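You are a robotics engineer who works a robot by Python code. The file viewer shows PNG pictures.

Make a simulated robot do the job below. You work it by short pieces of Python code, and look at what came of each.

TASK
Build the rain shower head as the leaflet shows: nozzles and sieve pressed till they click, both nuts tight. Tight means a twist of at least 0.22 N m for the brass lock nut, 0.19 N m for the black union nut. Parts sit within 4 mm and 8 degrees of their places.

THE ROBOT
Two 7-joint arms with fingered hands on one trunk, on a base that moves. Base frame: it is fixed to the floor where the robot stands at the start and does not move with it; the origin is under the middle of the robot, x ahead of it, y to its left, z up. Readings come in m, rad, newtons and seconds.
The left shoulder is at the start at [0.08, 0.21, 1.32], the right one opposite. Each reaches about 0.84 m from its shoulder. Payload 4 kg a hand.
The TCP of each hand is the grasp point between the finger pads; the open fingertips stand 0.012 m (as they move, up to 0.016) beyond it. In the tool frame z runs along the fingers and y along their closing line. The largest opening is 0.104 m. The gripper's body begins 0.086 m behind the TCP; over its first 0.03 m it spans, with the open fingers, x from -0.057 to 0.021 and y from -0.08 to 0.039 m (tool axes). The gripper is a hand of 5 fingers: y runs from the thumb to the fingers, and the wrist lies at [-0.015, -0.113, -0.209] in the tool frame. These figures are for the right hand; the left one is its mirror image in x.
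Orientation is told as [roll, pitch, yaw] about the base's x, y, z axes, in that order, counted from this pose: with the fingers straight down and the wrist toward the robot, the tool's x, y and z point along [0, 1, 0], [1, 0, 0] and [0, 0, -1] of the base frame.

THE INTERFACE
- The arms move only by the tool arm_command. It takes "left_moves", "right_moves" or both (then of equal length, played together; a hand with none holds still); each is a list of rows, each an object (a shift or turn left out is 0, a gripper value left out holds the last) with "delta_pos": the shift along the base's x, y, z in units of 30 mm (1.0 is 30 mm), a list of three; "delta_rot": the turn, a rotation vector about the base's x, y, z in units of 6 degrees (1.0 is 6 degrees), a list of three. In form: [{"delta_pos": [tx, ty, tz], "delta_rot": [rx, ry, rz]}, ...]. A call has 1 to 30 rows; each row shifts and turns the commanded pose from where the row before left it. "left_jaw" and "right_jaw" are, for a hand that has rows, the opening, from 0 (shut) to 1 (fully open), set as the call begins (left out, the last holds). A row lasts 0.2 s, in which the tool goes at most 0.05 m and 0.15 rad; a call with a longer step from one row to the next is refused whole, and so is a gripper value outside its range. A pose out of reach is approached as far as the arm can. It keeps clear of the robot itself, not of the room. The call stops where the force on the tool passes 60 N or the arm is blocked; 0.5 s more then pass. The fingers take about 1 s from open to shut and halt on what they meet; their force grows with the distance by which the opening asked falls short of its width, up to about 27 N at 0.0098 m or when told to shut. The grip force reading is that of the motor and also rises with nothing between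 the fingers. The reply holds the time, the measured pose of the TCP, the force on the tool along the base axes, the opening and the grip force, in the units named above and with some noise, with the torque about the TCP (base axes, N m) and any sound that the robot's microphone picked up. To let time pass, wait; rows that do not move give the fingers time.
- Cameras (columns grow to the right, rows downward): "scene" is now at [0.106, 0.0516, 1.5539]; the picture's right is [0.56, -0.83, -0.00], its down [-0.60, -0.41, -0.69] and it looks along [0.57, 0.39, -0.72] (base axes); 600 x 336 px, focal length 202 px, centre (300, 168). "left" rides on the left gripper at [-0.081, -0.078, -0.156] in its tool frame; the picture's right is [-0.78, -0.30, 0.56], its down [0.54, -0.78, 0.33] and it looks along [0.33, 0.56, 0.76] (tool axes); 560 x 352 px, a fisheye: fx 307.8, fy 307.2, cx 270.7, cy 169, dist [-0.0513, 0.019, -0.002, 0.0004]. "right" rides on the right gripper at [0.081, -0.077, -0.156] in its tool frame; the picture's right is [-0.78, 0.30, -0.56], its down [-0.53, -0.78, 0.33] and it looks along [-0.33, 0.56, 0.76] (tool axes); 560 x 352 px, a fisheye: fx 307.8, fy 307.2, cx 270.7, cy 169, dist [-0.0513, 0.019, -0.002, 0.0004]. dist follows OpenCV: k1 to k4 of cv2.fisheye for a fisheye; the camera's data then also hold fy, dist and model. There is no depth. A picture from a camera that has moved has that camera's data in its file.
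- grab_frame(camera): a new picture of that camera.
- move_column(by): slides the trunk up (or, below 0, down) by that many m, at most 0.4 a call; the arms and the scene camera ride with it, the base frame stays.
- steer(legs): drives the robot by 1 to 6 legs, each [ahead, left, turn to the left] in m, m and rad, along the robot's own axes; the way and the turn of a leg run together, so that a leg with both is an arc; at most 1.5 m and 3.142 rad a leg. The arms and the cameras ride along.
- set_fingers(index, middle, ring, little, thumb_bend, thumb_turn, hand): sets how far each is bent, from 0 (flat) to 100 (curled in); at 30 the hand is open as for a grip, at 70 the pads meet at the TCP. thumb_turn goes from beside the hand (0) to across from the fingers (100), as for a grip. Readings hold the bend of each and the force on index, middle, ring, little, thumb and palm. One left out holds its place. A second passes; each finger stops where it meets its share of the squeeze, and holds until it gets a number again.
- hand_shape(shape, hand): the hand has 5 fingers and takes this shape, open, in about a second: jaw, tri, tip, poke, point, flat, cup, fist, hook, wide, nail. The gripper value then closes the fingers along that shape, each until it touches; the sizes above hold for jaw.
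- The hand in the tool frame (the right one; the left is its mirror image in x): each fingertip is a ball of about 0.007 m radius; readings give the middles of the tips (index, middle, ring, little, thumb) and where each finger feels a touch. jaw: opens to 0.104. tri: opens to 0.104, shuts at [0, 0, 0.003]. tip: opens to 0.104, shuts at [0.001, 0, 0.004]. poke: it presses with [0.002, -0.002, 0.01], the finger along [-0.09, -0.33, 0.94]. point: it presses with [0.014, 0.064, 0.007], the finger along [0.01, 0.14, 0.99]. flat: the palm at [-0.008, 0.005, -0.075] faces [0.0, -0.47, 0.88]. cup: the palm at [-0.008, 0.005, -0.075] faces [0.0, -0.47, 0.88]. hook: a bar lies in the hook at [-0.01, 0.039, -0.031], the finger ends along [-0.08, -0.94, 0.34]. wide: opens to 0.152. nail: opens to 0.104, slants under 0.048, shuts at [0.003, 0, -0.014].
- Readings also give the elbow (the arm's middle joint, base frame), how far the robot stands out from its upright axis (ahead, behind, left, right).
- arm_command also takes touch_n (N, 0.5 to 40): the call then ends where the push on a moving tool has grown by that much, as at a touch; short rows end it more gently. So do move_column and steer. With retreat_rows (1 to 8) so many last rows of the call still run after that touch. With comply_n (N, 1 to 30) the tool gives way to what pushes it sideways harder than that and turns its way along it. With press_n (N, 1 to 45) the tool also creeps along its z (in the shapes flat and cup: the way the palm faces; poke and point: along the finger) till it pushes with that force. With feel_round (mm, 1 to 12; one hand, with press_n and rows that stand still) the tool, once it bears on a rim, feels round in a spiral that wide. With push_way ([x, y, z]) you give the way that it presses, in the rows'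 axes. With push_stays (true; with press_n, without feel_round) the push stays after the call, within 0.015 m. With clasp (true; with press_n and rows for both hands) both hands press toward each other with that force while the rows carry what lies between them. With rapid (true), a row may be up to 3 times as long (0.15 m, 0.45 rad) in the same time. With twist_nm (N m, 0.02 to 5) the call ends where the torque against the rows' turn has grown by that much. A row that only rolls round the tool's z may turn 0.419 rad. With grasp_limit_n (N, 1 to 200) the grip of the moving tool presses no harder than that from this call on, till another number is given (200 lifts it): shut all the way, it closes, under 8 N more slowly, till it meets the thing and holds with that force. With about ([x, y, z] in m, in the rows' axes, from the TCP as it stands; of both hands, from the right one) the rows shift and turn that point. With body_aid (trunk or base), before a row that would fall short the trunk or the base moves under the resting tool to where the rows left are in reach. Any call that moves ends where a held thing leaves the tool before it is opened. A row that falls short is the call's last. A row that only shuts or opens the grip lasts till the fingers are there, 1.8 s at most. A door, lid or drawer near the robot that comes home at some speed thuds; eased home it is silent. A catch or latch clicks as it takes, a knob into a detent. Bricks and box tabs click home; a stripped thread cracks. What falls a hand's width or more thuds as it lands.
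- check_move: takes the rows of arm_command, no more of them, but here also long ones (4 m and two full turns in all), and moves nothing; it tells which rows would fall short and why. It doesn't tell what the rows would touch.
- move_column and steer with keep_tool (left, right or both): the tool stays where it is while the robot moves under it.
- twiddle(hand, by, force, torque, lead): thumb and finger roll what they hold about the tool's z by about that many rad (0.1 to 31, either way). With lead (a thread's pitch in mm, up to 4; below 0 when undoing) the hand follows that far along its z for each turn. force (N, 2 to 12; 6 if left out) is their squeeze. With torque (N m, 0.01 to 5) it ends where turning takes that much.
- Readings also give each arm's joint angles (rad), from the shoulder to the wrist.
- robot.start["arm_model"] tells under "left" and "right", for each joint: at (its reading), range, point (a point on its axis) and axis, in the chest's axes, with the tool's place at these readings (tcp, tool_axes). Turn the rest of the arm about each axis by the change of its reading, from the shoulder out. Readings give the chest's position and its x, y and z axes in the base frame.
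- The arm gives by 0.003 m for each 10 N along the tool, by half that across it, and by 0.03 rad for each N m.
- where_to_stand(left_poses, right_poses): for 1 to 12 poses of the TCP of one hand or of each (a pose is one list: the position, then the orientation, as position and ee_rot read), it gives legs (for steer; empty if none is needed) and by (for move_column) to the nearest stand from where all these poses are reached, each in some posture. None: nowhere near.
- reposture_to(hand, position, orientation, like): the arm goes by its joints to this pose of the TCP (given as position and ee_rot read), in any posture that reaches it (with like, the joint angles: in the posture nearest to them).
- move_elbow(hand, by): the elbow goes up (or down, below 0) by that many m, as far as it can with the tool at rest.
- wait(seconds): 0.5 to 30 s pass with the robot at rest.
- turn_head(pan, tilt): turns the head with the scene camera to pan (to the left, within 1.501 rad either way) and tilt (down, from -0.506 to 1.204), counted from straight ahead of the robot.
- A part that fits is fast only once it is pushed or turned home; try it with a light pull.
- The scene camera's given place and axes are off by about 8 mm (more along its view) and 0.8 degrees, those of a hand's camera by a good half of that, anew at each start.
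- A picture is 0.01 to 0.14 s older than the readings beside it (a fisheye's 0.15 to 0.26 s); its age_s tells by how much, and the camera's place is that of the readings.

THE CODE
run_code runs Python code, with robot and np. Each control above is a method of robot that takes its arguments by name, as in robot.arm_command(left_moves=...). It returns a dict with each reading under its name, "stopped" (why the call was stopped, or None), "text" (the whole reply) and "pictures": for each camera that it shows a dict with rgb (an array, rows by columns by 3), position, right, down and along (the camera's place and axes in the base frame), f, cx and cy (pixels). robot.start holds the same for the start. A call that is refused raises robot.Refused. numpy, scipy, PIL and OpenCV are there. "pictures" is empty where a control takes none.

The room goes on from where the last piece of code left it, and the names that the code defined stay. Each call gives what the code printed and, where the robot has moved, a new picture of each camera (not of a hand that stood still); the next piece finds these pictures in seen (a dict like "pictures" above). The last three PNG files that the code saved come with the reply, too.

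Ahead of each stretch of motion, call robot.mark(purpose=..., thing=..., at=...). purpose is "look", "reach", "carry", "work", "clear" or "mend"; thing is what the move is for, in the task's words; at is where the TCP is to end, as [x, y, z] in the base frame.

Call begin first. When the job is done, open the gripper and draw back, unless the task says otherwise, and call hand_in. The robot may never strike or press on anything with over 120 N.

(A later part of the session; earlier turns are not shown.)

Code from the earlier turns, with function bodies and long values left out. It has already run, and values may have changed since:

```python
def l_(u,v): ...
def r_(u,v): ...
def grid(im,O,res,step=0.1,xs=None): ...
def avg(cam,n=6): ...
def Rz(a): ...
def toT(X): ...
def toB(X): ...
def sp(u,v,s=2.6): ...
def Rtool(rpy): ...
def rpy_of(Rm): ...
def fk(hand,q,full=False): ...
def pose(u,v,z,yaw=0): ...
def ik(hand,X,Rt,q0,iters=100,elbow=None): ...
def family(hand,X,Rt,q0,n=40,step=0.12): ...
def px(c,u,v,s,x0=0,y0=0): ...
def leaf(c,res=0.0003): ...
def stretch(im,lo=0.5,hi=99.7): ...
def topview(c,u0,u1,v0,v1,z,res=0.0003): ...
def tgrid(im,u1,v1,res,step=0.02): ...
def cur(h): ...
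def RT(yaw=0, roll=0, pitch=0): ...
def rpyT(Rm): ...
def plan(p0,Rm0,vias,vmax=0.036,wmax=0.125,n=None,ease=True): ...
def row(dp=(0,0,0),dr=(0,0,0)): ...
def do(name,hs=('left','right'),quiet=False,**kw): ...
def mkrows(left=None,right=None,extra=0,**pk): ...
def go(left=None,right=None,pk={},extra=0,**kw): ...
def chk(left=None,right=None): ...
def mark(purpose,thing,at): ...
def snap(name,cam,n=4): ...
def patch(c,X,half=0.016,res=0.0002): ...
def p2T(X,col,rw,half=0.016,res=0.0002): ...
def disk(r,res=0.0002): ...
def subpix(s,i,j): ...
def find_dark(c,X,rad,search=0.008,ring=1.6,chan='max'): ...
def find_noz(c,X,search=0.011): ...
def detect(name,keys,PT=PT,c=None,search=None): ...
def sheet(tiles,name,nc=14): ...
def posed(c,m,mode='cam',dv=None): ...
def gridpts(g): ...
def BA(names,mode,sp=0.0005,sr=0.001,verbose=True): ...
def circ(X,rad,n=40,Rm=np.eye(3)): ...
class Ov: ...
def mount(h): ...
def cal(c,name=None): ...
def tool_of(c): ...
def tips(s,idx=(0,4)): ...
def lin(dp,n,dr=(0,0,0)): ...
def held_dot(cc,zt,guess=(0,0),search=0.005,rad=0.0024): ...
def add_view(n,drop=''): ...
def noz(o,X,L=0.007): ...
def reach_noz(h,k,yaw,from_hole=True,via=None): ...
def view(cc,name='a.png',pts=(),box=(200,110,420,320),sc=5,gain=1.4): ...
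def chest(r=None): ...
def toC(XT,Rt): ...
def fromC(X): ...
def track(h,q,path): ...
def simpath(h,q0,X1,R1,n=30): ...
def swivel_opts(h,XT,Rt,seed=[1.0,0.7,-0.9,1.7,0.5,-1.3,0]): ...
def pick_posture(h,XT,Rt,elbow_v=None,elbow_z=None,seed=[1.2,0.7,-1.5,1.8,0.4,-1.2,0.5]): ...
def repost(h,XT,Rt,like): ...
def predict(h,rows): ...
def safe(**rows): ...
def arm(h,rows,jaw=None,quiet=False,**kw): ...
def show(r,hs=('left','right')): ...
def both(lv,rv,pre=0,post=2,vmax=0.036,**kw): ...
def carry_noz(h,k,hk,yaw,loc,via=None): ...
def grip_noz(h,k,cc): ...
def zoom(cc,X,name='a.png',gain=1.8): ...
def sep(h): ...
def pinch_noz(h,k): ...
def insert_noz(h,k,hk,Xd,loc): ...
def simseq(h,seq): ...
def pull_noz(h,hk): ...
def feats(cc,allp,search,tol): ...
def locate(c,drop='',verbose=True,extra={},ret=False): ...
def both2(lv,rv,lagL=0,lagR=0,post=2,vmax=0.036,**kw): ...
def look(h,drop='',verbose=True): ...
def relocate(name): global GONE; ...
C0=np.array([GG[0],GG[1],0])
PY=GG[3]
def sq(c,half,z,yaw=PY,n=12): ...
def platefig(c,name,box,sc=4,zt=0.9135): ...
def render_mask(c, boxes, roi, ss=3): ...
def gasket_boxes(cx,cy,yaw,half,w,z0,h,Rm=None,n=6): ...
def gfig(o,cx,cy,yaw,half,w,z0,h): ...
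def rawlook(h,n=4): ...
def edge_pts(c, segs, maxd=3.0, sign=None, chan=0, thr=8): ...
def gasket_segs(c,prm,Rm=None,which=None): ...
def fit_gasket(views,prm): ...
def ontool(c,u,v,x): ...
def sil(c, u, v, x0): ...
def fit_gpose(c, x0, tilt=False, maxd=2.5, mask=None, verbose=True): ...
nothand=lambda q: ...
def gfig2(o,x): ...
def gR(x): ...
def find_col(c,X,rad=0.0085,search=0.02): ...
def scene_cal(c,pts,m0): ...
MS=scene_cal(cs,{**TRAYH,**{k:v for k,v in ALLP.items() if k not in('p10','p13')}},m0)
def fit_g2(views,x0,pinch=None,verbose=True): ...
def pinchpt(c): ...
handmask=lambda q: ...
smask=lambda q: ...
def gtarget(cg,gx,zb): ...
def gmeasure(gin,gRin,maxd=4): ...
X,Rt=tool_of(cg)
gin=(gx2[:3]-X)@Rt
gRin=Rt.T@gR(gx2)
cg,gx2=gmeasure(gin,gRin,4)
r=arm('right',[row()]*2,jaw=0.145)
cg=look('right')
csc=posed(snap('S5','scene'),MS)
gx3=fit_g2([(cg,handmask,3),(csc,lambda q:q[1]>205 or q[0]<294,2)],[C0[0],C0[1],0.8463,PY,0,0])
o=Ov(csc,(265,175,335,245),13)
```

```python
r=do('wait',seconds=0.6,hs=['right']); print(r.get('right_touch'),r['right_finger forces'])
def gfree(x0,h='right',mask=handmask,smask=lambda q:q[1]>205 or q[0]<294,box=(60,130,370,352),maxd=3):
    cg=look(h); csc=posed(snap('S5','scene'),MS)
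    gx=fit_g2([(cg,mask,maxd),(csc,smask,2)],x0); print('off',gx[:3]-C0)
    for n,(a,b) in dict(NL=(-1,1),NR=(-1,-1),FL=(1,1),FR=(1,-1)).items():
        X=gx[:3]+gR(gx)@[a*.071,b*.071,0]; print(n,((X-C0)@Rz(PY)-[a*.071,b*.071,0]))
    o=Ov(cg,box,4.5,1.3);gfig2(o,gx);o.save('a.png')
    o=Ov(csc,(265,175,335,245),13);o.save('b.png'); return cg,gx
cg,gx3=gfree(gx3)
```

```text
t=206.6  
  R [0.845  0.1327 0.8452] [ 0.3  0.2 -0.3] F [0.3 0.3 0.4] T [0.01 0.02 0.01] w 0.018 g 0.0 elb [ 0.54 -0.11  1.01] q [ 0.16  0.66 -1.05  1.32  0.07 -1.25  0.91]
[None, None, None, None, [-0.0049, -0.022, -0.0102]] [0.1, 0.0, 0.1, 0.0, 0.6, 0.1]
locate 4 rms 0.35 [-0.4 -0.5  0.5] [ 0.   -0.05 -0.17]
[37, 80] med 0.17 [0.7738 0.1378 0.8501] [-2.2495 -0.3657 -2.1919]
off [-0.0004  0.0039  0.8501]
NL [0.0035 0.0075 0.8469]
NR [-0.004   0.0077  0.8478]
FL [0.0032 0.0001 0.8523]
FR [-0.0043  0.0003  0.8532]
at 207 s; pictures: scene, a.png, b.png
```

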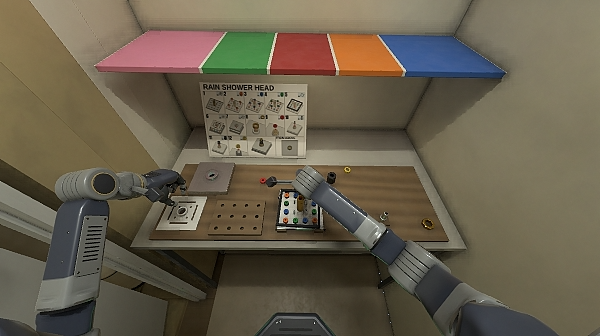

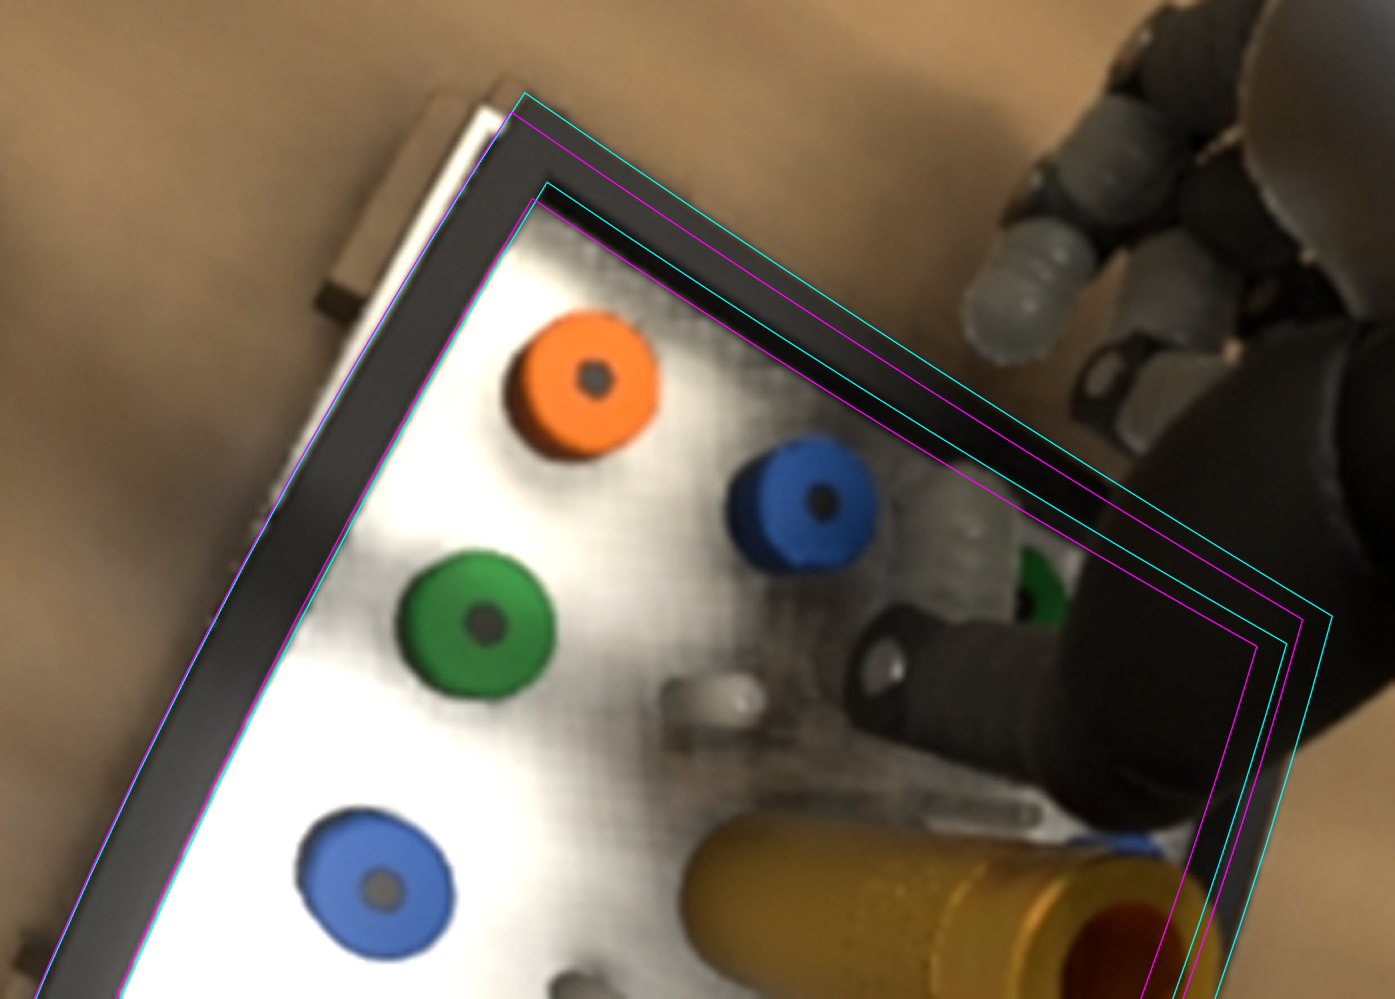

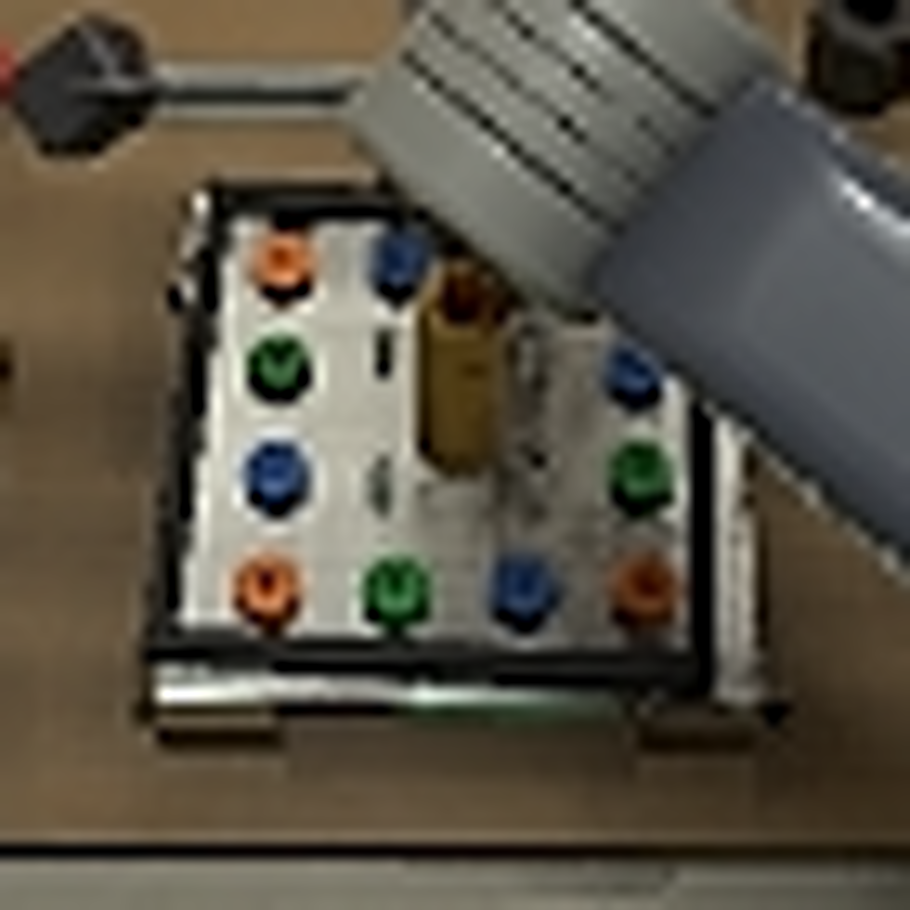

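```python
pr=cur('right')[0]; pl=cur('left')[0]
mark('mend','gasket',[0.716,0.21,0.8605])
rv=[(pr+[0,0,0.022],None),(pr+[0.022,-0.01,0.055],None),([0.84,0.04,0.945],RT(20)),([0.775,-0.04,0.955],RT(47))]
lv=[([0.73,0.33,0.90],RT(-5)),([0.716,0.232,0.872],RT(0))]
r=both2(lv,rv,lagL=5,left_jaw=0.03,vmax=0.03)
print(r['left_fingertips'])
lmask=lambda q:q[0]>305 or q[1]<150
cl,gx3=gfree(gx3,'left',lmask,lambda q:q[0]>290,(230,20,540,330)); print(tool_of(cl)[0])
cr=look('right');o=Ov(cr,(60,20,270,190),6,1.0);gfig2(o,gx3);o.save('c.png')
```

```text
WARN q2 low 0.11859299880118174
t=211.1  
  L [0.7186 0.2327 0.8755] [ 0.2  0.1 -0.2] F [-0.   0.4  0.7] T [ 0.01  0.02 -0.02] w 0.0029 g 0.0 elb [0.38 0.4  0.95] q [ 0.9   0.15 -1.42  1.94 -0.18 -1.4   0.53]
  R [ 0.775  -0.0422  0.9535] [-0.1 -0.3 47. ] F [-0.3  0.3  0.2] T [0.02 0.   0.  ] w 0.0158 g 0.1 elb [ 0.46 -0.22  1.01] q [ 0.93  0.68 -1.    1.74  0.95 -1.48 -0.47]
[[-0.0005, 0.009, 0.0039], [0.0091, -0.0033, -0.0476], [0.0248, -0.0071, -0.0561], [0.0362, -0.0081, -0.0625], [0.0005, -0.0098, 0.0029]]
locate 14 rms 0.39 [ 0.5 -1.  -0.2] [0.15 0.07 0.1 ]
[94, 65] med 0.18 [0.7734 0.1375 0.8515] [-2.1923  0.3176 -0.0131]
off [-0.0008  0.0035  0.8515]
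NL [0.003  0.0071 0.8519]
NR [-0.0043  0.0073  0.8511]
FL [ 0.0028 -0.0002  0.8519]
FR [-0.0045 -0.      0.8511]
[0.7191 0.2316 0.8753]
locate 11 rms 0.21 [ 0.8 -2.   0.4] [-0.    0.14 -0.1 ]
at 211 s; pictures: scene, right, left, a.png, b.png, c.png
```

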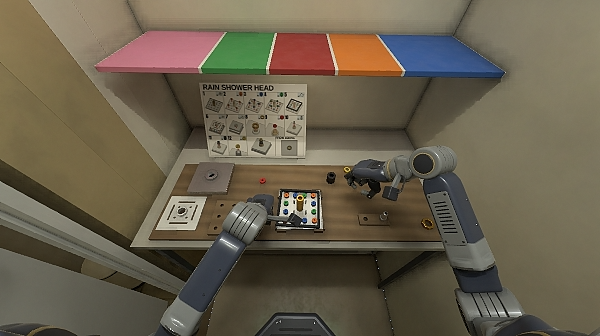

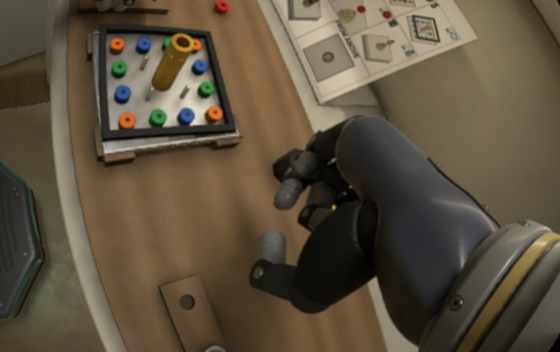

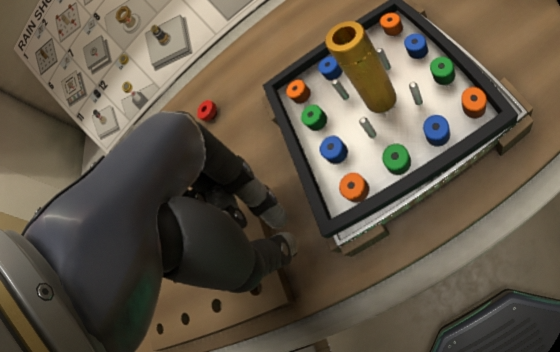

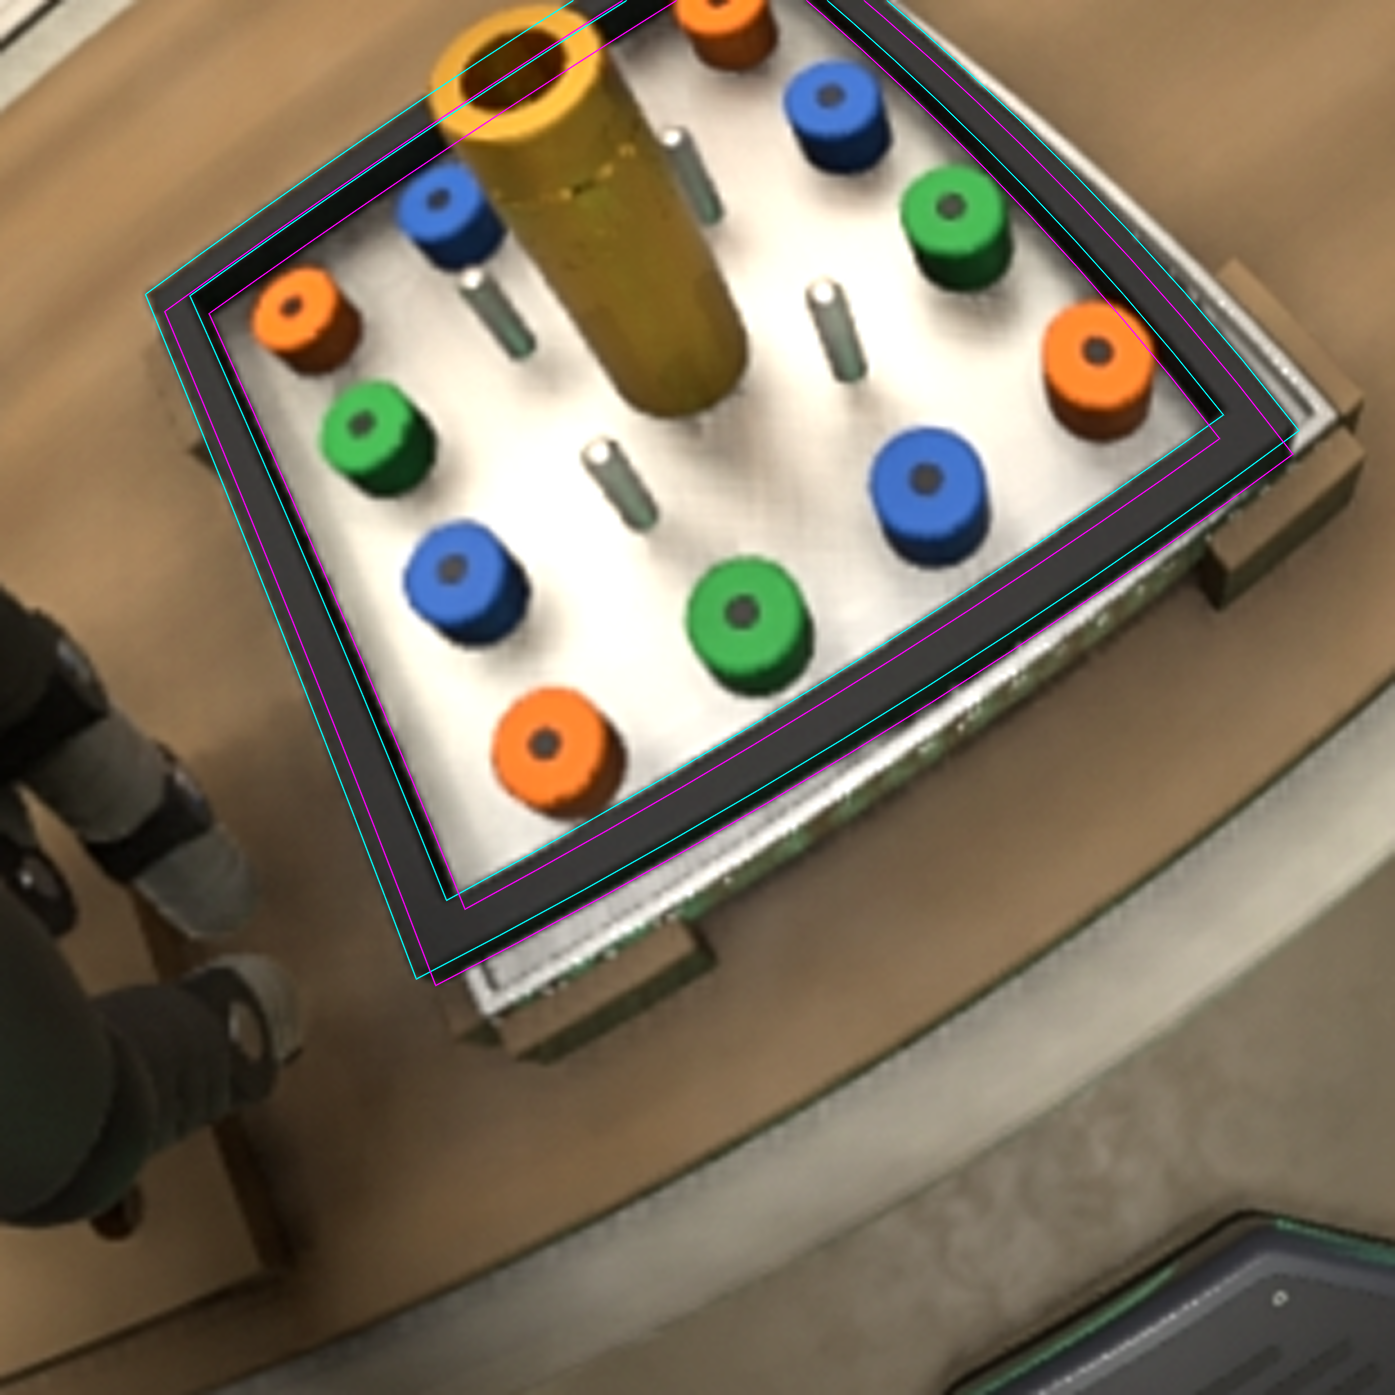

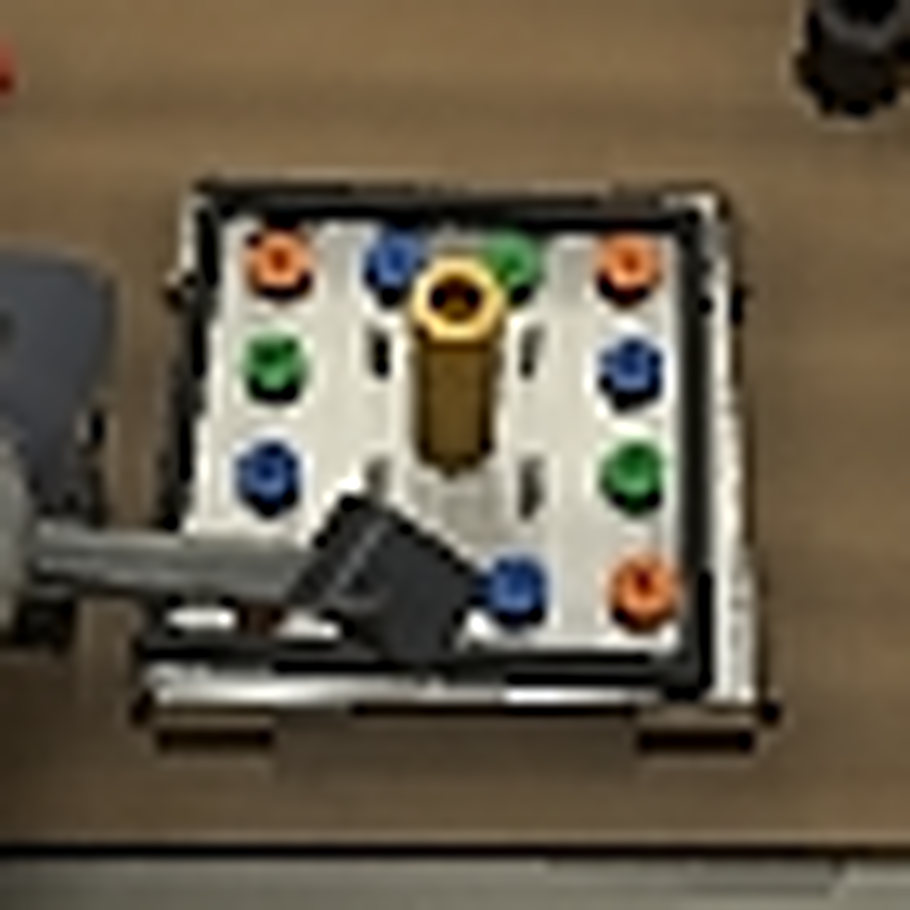

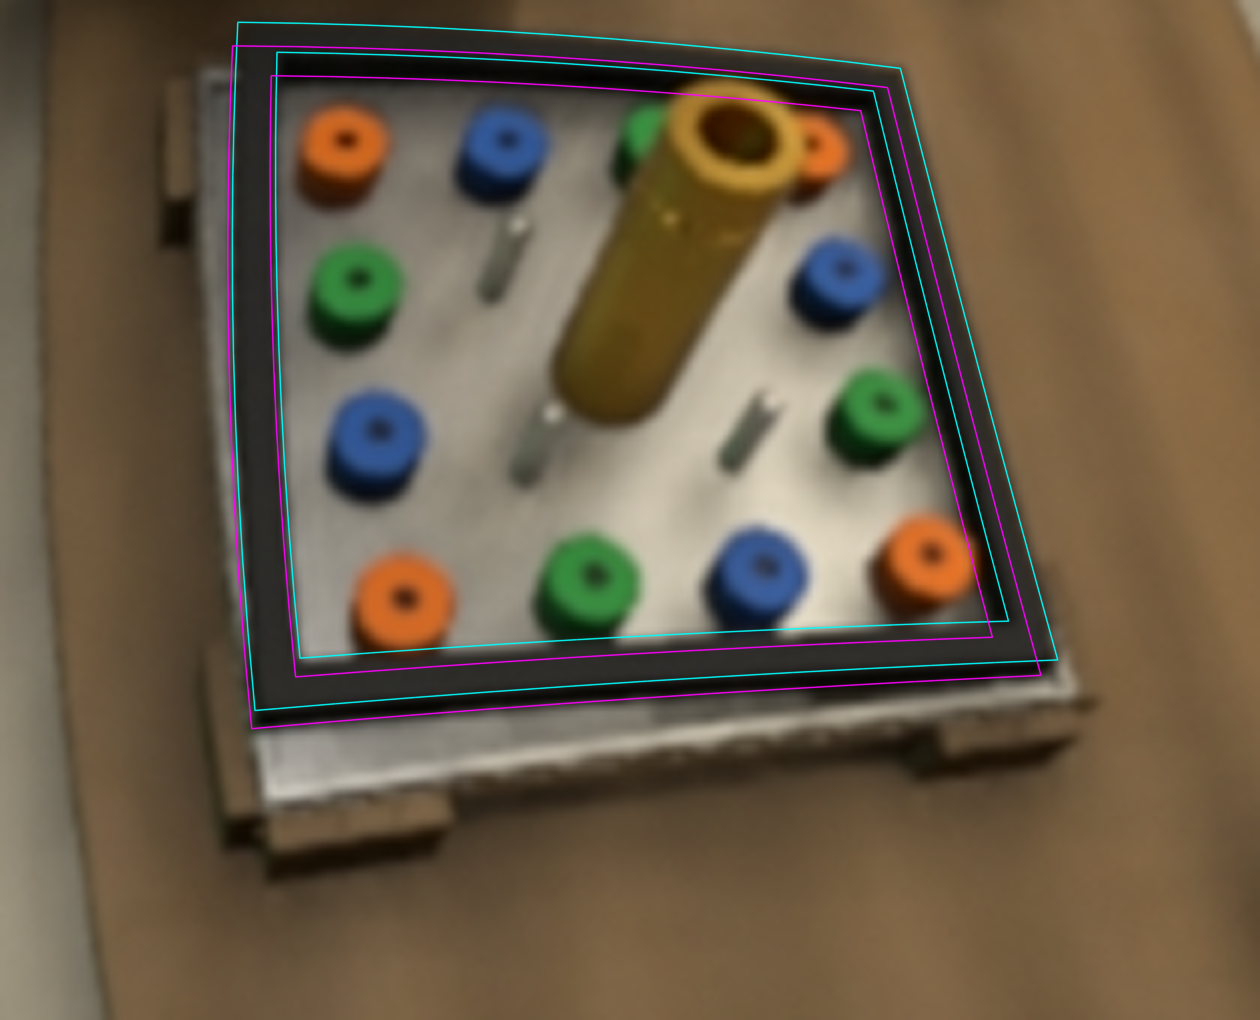

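```python
X,Rt=tool_of(cl)
d1=np.array([0.718,0.2225,0.862])-X
r=arm('left',lin(d1,2)+lin([0,-0.0115,0],6)+[row()]*2,touch_n=4); print(r['left_touch'] if 'left_touch' in r else None)
cl,gx3=gfree([C0[0],C0[1],0.849,PY-0.005,0,0],'left',lmask,lambda q:q[0]>290,(230,20,540,330),4); print(tool_of(cl)[0])
cr=look('right');o=Ov(cr,(60,20,270,190),6,1.0);gfig2(o,gx3);o.save('c.png')
```

```text
t=213.2 STOP: stopped in row 7 (left hand): the force on the tool changed by as much as was asked; the commanded pose now lies on the row's line, as far along as the tool got 
  L [0.7183 0.2183 0.8586] [0.3 0.  0. ] F [-0.6  0.8  0. ] T [0.   0.01 0.01] w 0.0029 g 0.0 elb [0.37 0.39 0.96] q [ 0.89  0.13 -1.45  1.88 -0.22 -1.35  0.58]
[[-0.0046, 0.0109, 0.0122], None, None, None, None]
locate 14 rms 0.48 [0.2 1.3 0.1] [ 0.08  0.06 -0.02]
[74, 62] med 0.15 [0.7742 0.136  0.8511] [-1.5088  0.8649 -0.0479]
off [-0.0001  0.0021  0.8511]
NL [0.0028 0.0048 0.8521]
NR [-0.0028  0.005   0.85  ]
FL [ 0.0027 -0.0008  0.8522]
FR [-0.0029 -0.0007  0.8501]
[0.7185 0.2195 0.8587]
locate 11 rms 0.23 [ 1.  -0.5  0.6] [0.01 0.08 0.08]
at 213 s; pictures: scene, left, a.png, b.png, c.png
```

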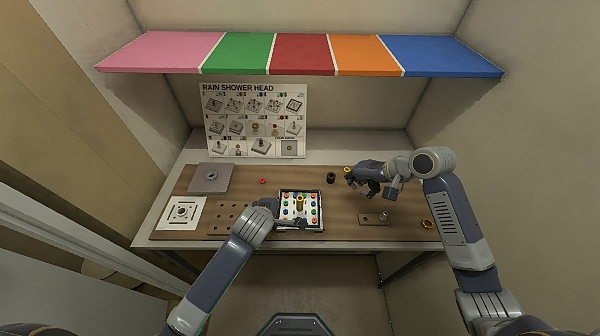

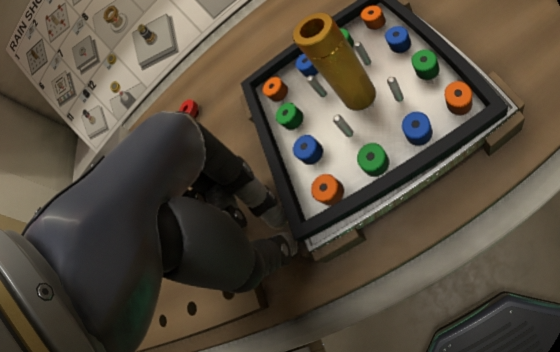

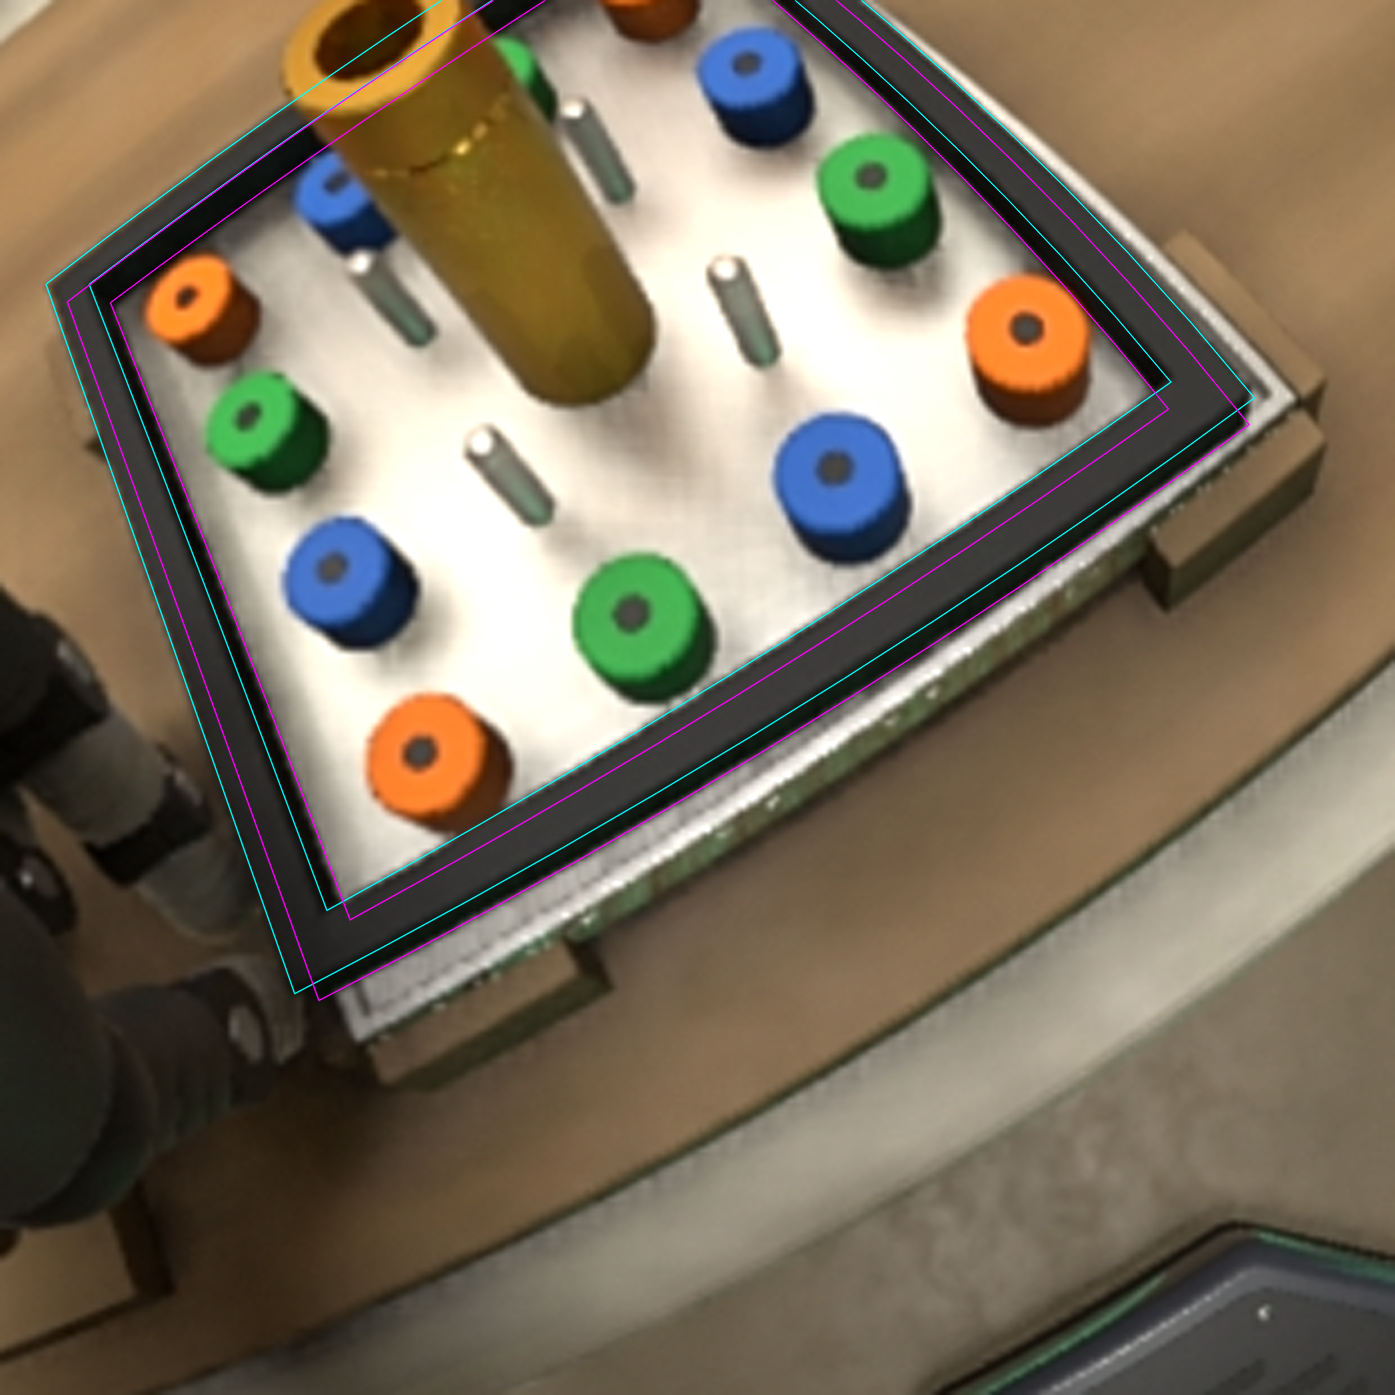

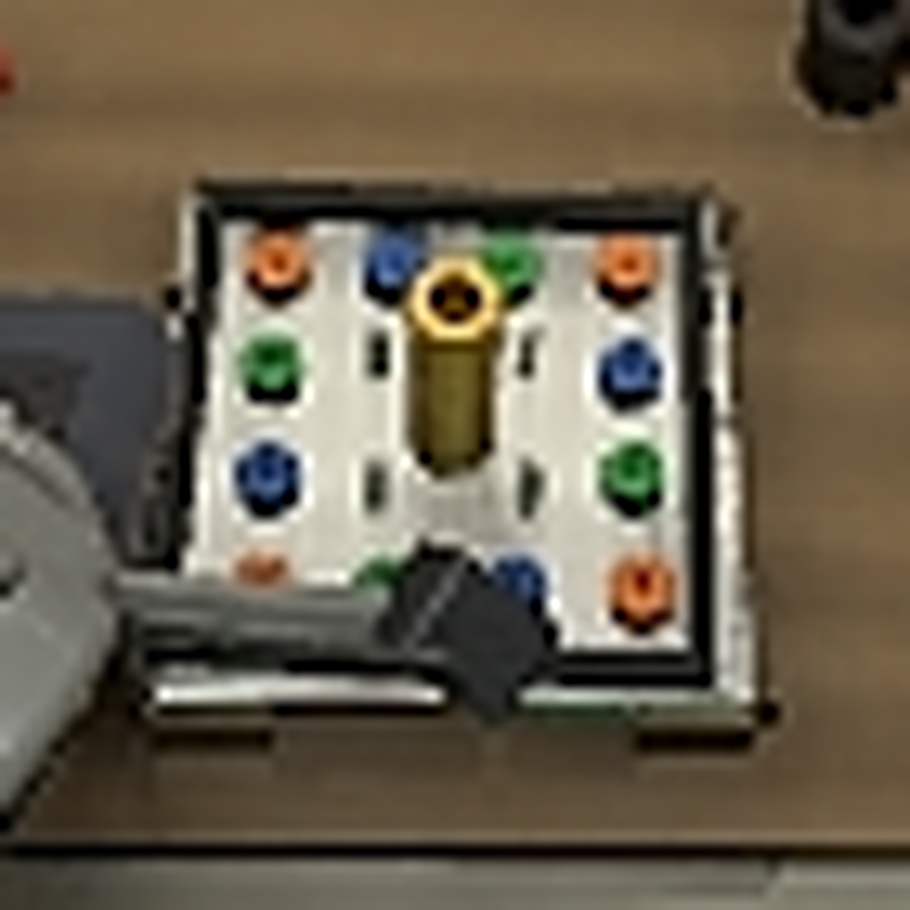

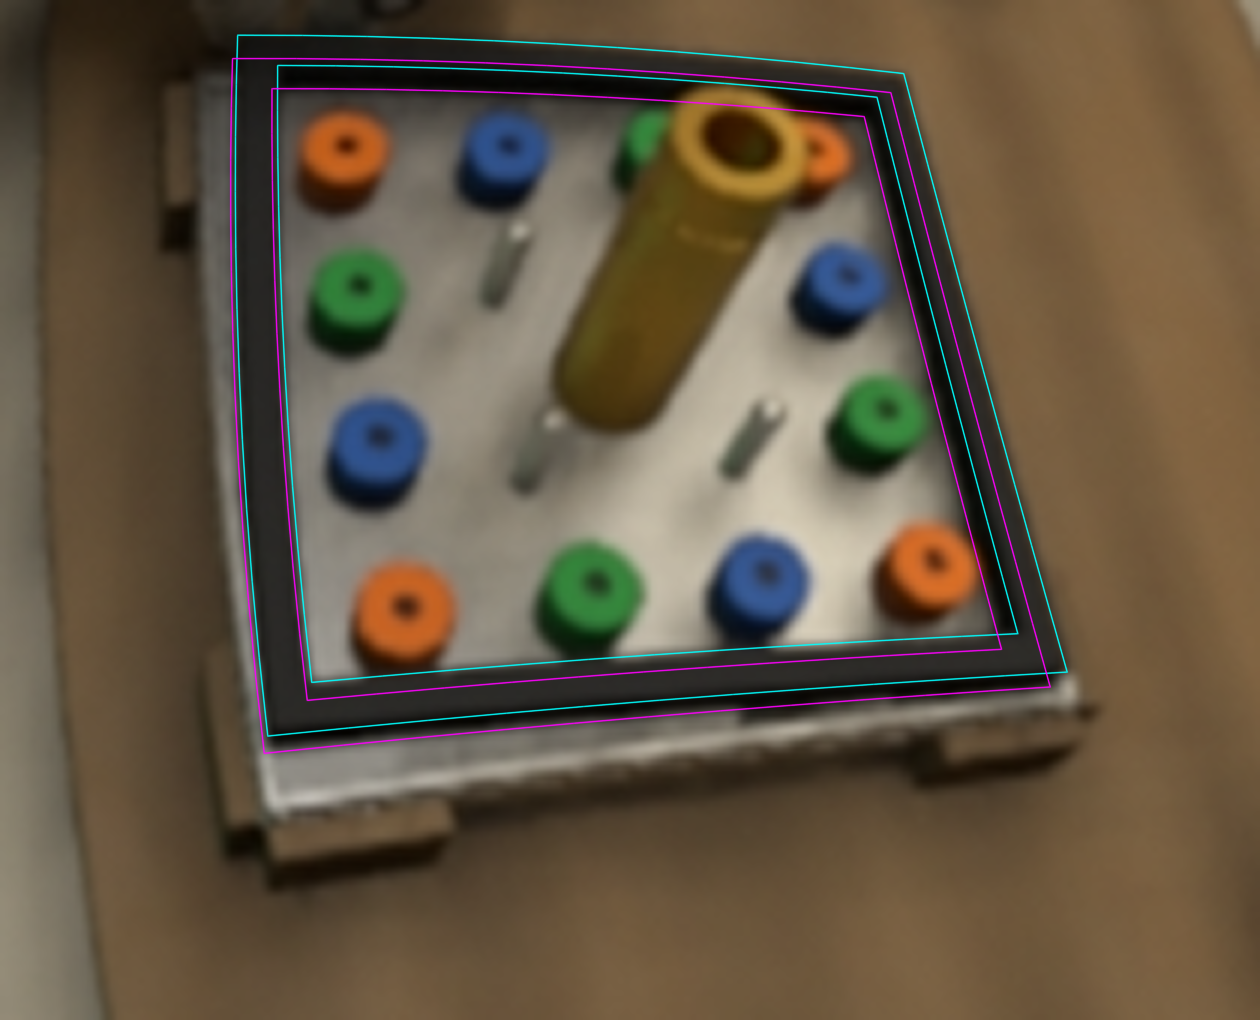

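```python
X,Rt=tool_of(cl)
r=arm('left',[row([0,0,0.0042])]+lin([0,0.2108-X[1],0],5)+[row()]*2,touch_n=4); print(r.get('left_touch'))
cl,gx3=gfree([C0[0],C0[1],0.849,PY-0.005,0,0],'left',lmask,lambda q:q[0]>290,(230,20,540,330),4); print(tool_of(cl)[0])
cr=look('right');o=Ov(cr,(60,20,270,190),6,1.0);gfig2(o,gx3);o.save('c.png')
```

```text
t=215.3  
  L [0.716  0.2101 0.8634] [ 0.1  0.1 -0.2] F [-0.5  0.6  0.9] T [-0.01 -0.03  0.01] w 0.0034 g 0.1 elb [0.39 0.4  0.96] q [ 0.8   0.18 -1.42  1.89 -0.21 -1.39  0.64]
[[-0.0065, 0.0074, 0.0082], None, None, None, None]
locate 14 rms 0.38 [ 1.  -0.1  0.3] [0.16 0.03 0.02]
[87, 65] med 0.15 [0.7744 0.133  0.8495] [ 0.831   0.2284 -1.7078]
off [ 0.0002 -0.0009  0.8495]
NL [ 0.0001 -0.001   0.8477]
NR [ 0.0003 -0.001   0.8471]
FL [ 0.0001 -0.0008  0.8519]
FR [ 0.0002 -0.0008  0.8513]
[0.717  0.2101 0.8637]
locate 10 rms 0.22 [ 0.9 -1.4  0.7] [ 0.03  0.06 -0.03]
at 215 s; pictures: scene, left, a.png, b.png, c.png
```

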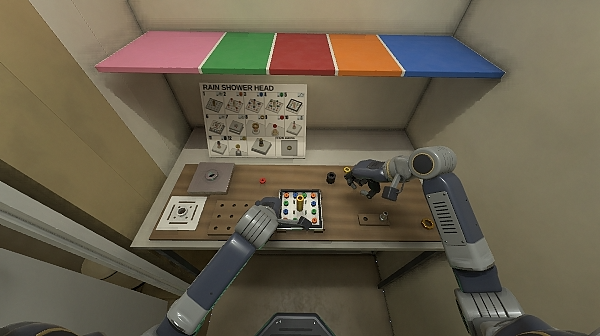

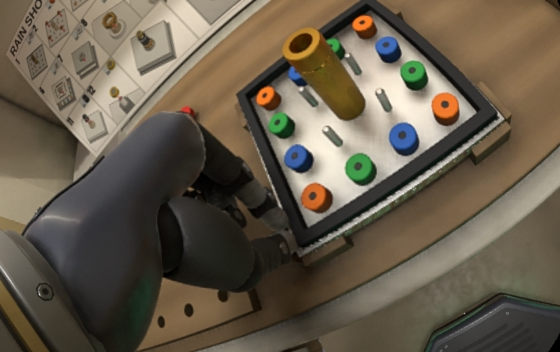

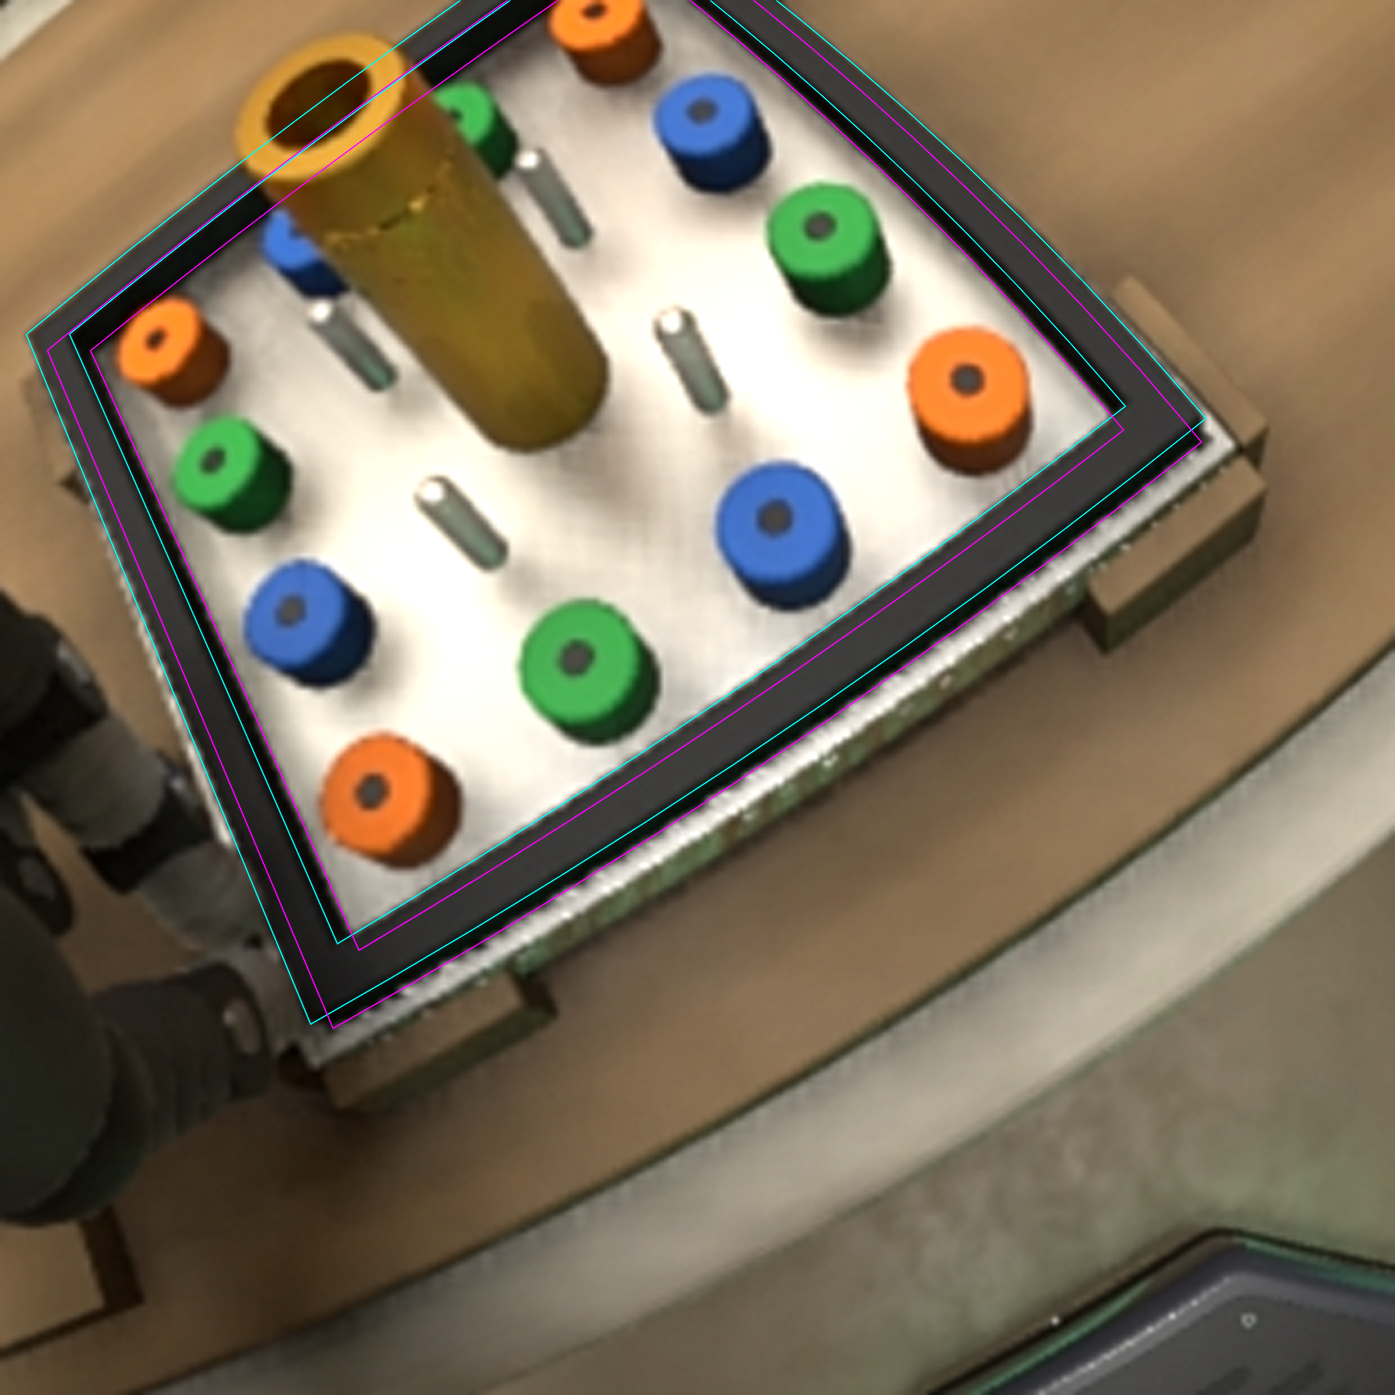

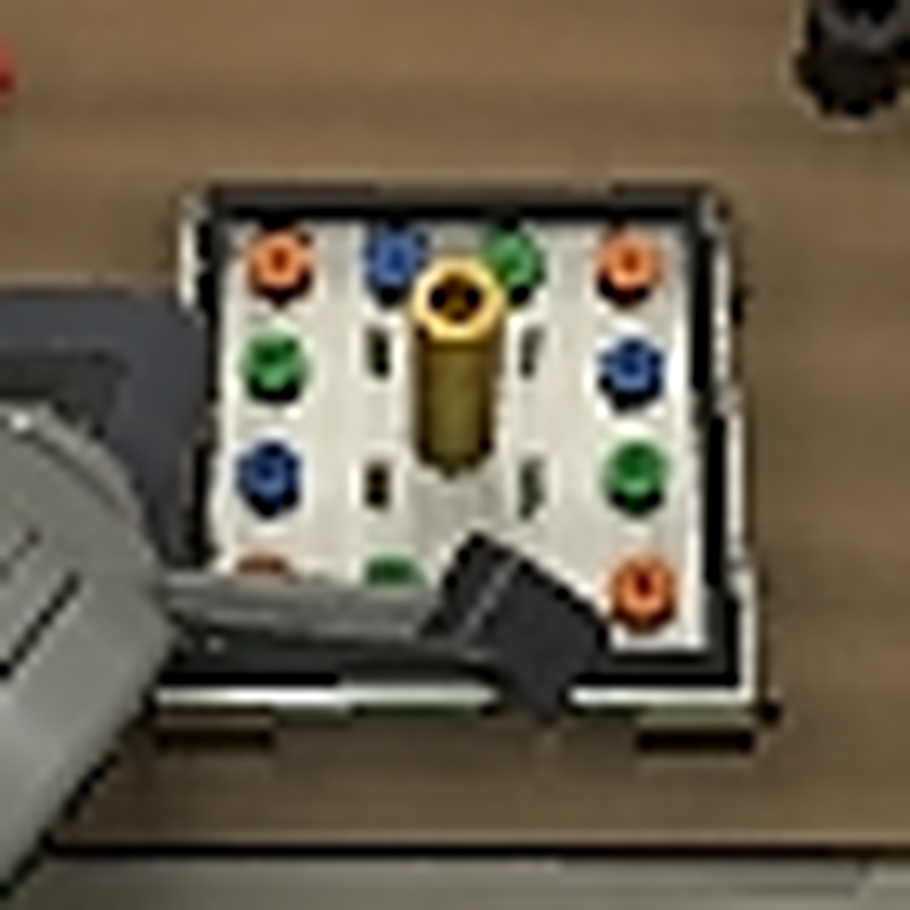

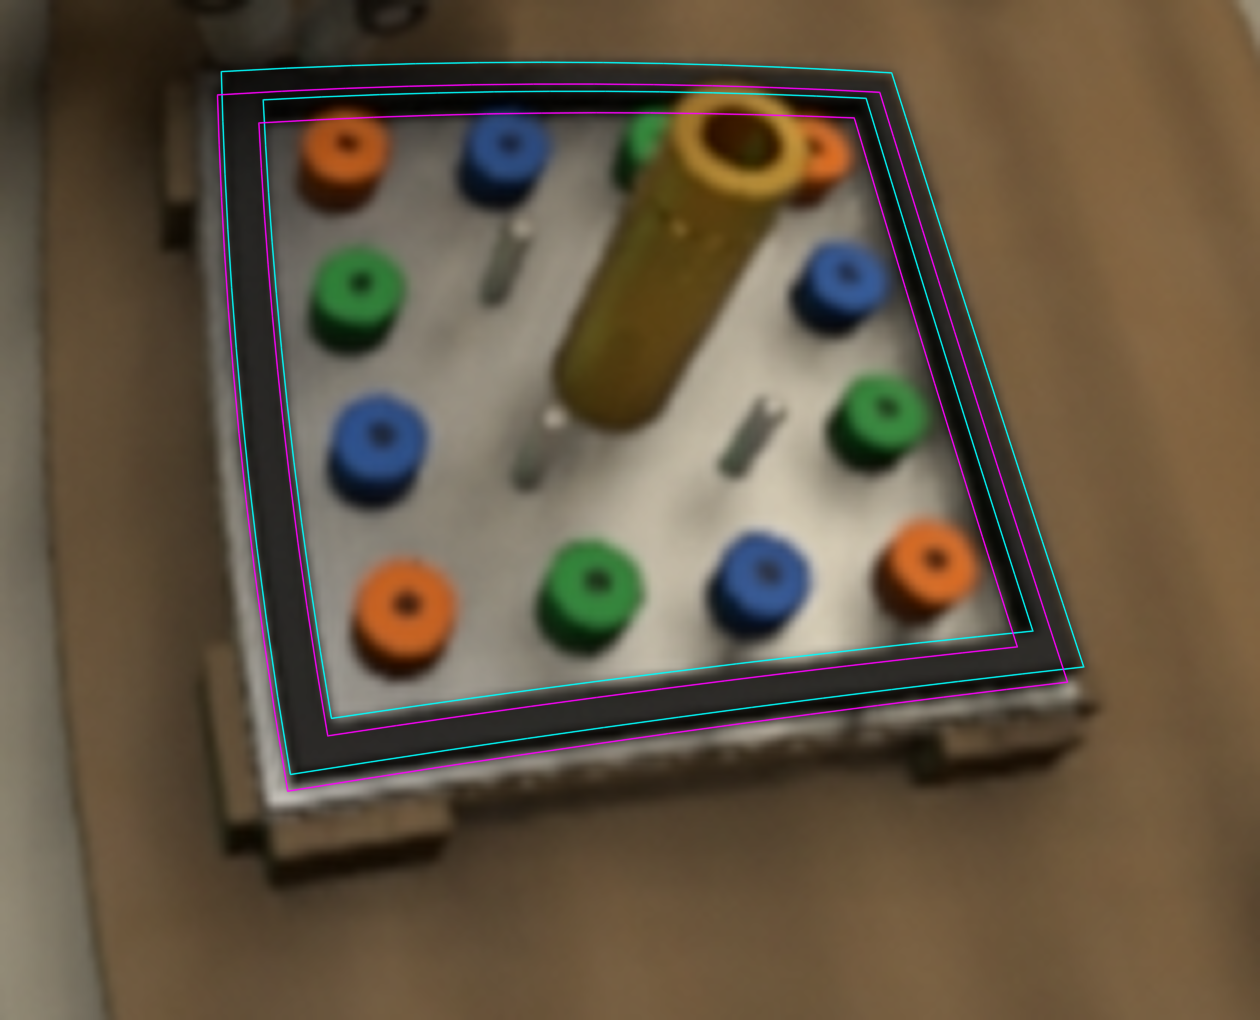

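```python
r=do('wait',seconds=0.5,hs=['left']); print(r.get('left_touch'),r['left_finger forces'],r.get('left_mean force'))
def gfree2(x0):
    cl=look('left'); cr=look('right')
    gx=fit_g2([(cl,lambda q:True,3),(cr,lambda q:True,3)],x0); print('off',gx[:3]-C0)
    for n,(a,b) in dict(NL=(-1,1),NR=(-1,-1),FL=(1,1),FR=(1,-1)).items():
        X=gx[:3]+gR(gx)@[a*.071,b*.071,0]; print(n,((X-C0)@Rz(PY)-[a*.071,b*.071,0]))
    return cl,cr,gx
cl,cr,gx3=gfree2(gx3)
o=Ov(cr,(85,15,255,170),8,1.5);o.save('a.png')
o=Ov(cl,(225,0,400,140),8,1.8);o.save('b.png')
```

```text
t=215.8  
  L [0.716  0.2101 0.8634] [ 0.1  0.1 -0.2] F [-1.1  1.3  0.7] T [ 0.02  0.01 -0.01] w 0.0038 g 0.1 elb [0.39 0.4  0.96] q [ 0.8   0.18 -1.42  1.89 -0.21 -1.39  0.64]
[[-0.0061, 0.0092, 0.0077], None, None, None, None] [1.1, 0.0, 0.0, 0.1, 0.0, 0.0] [-0.87, 0.17, 0.58]
locate 14 rms 0.38 [0.9 0.4 0.3] [0.12 0.06 0.  ]
locate 11 rms 0.22 [ 1.  -1.4  0.5] [-0.    0.07 -0.06]
[98, 107] med 0.12 [0.7749 0.1329 0.8494] [ 0.8415  0.374  -1.7292]
off [ 0.0006 -0.001   0.8494]
NL [ 0.0006 -0.0011  0.8478]
NR [ 0.0008 -0.0011  0.8468]
FL [ 0.0005 -0.0009  0.852 ]
FR [ 0.0007 -0.0009  0.8511]
at 216 s; pictures: scene, a.png, b.png
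```

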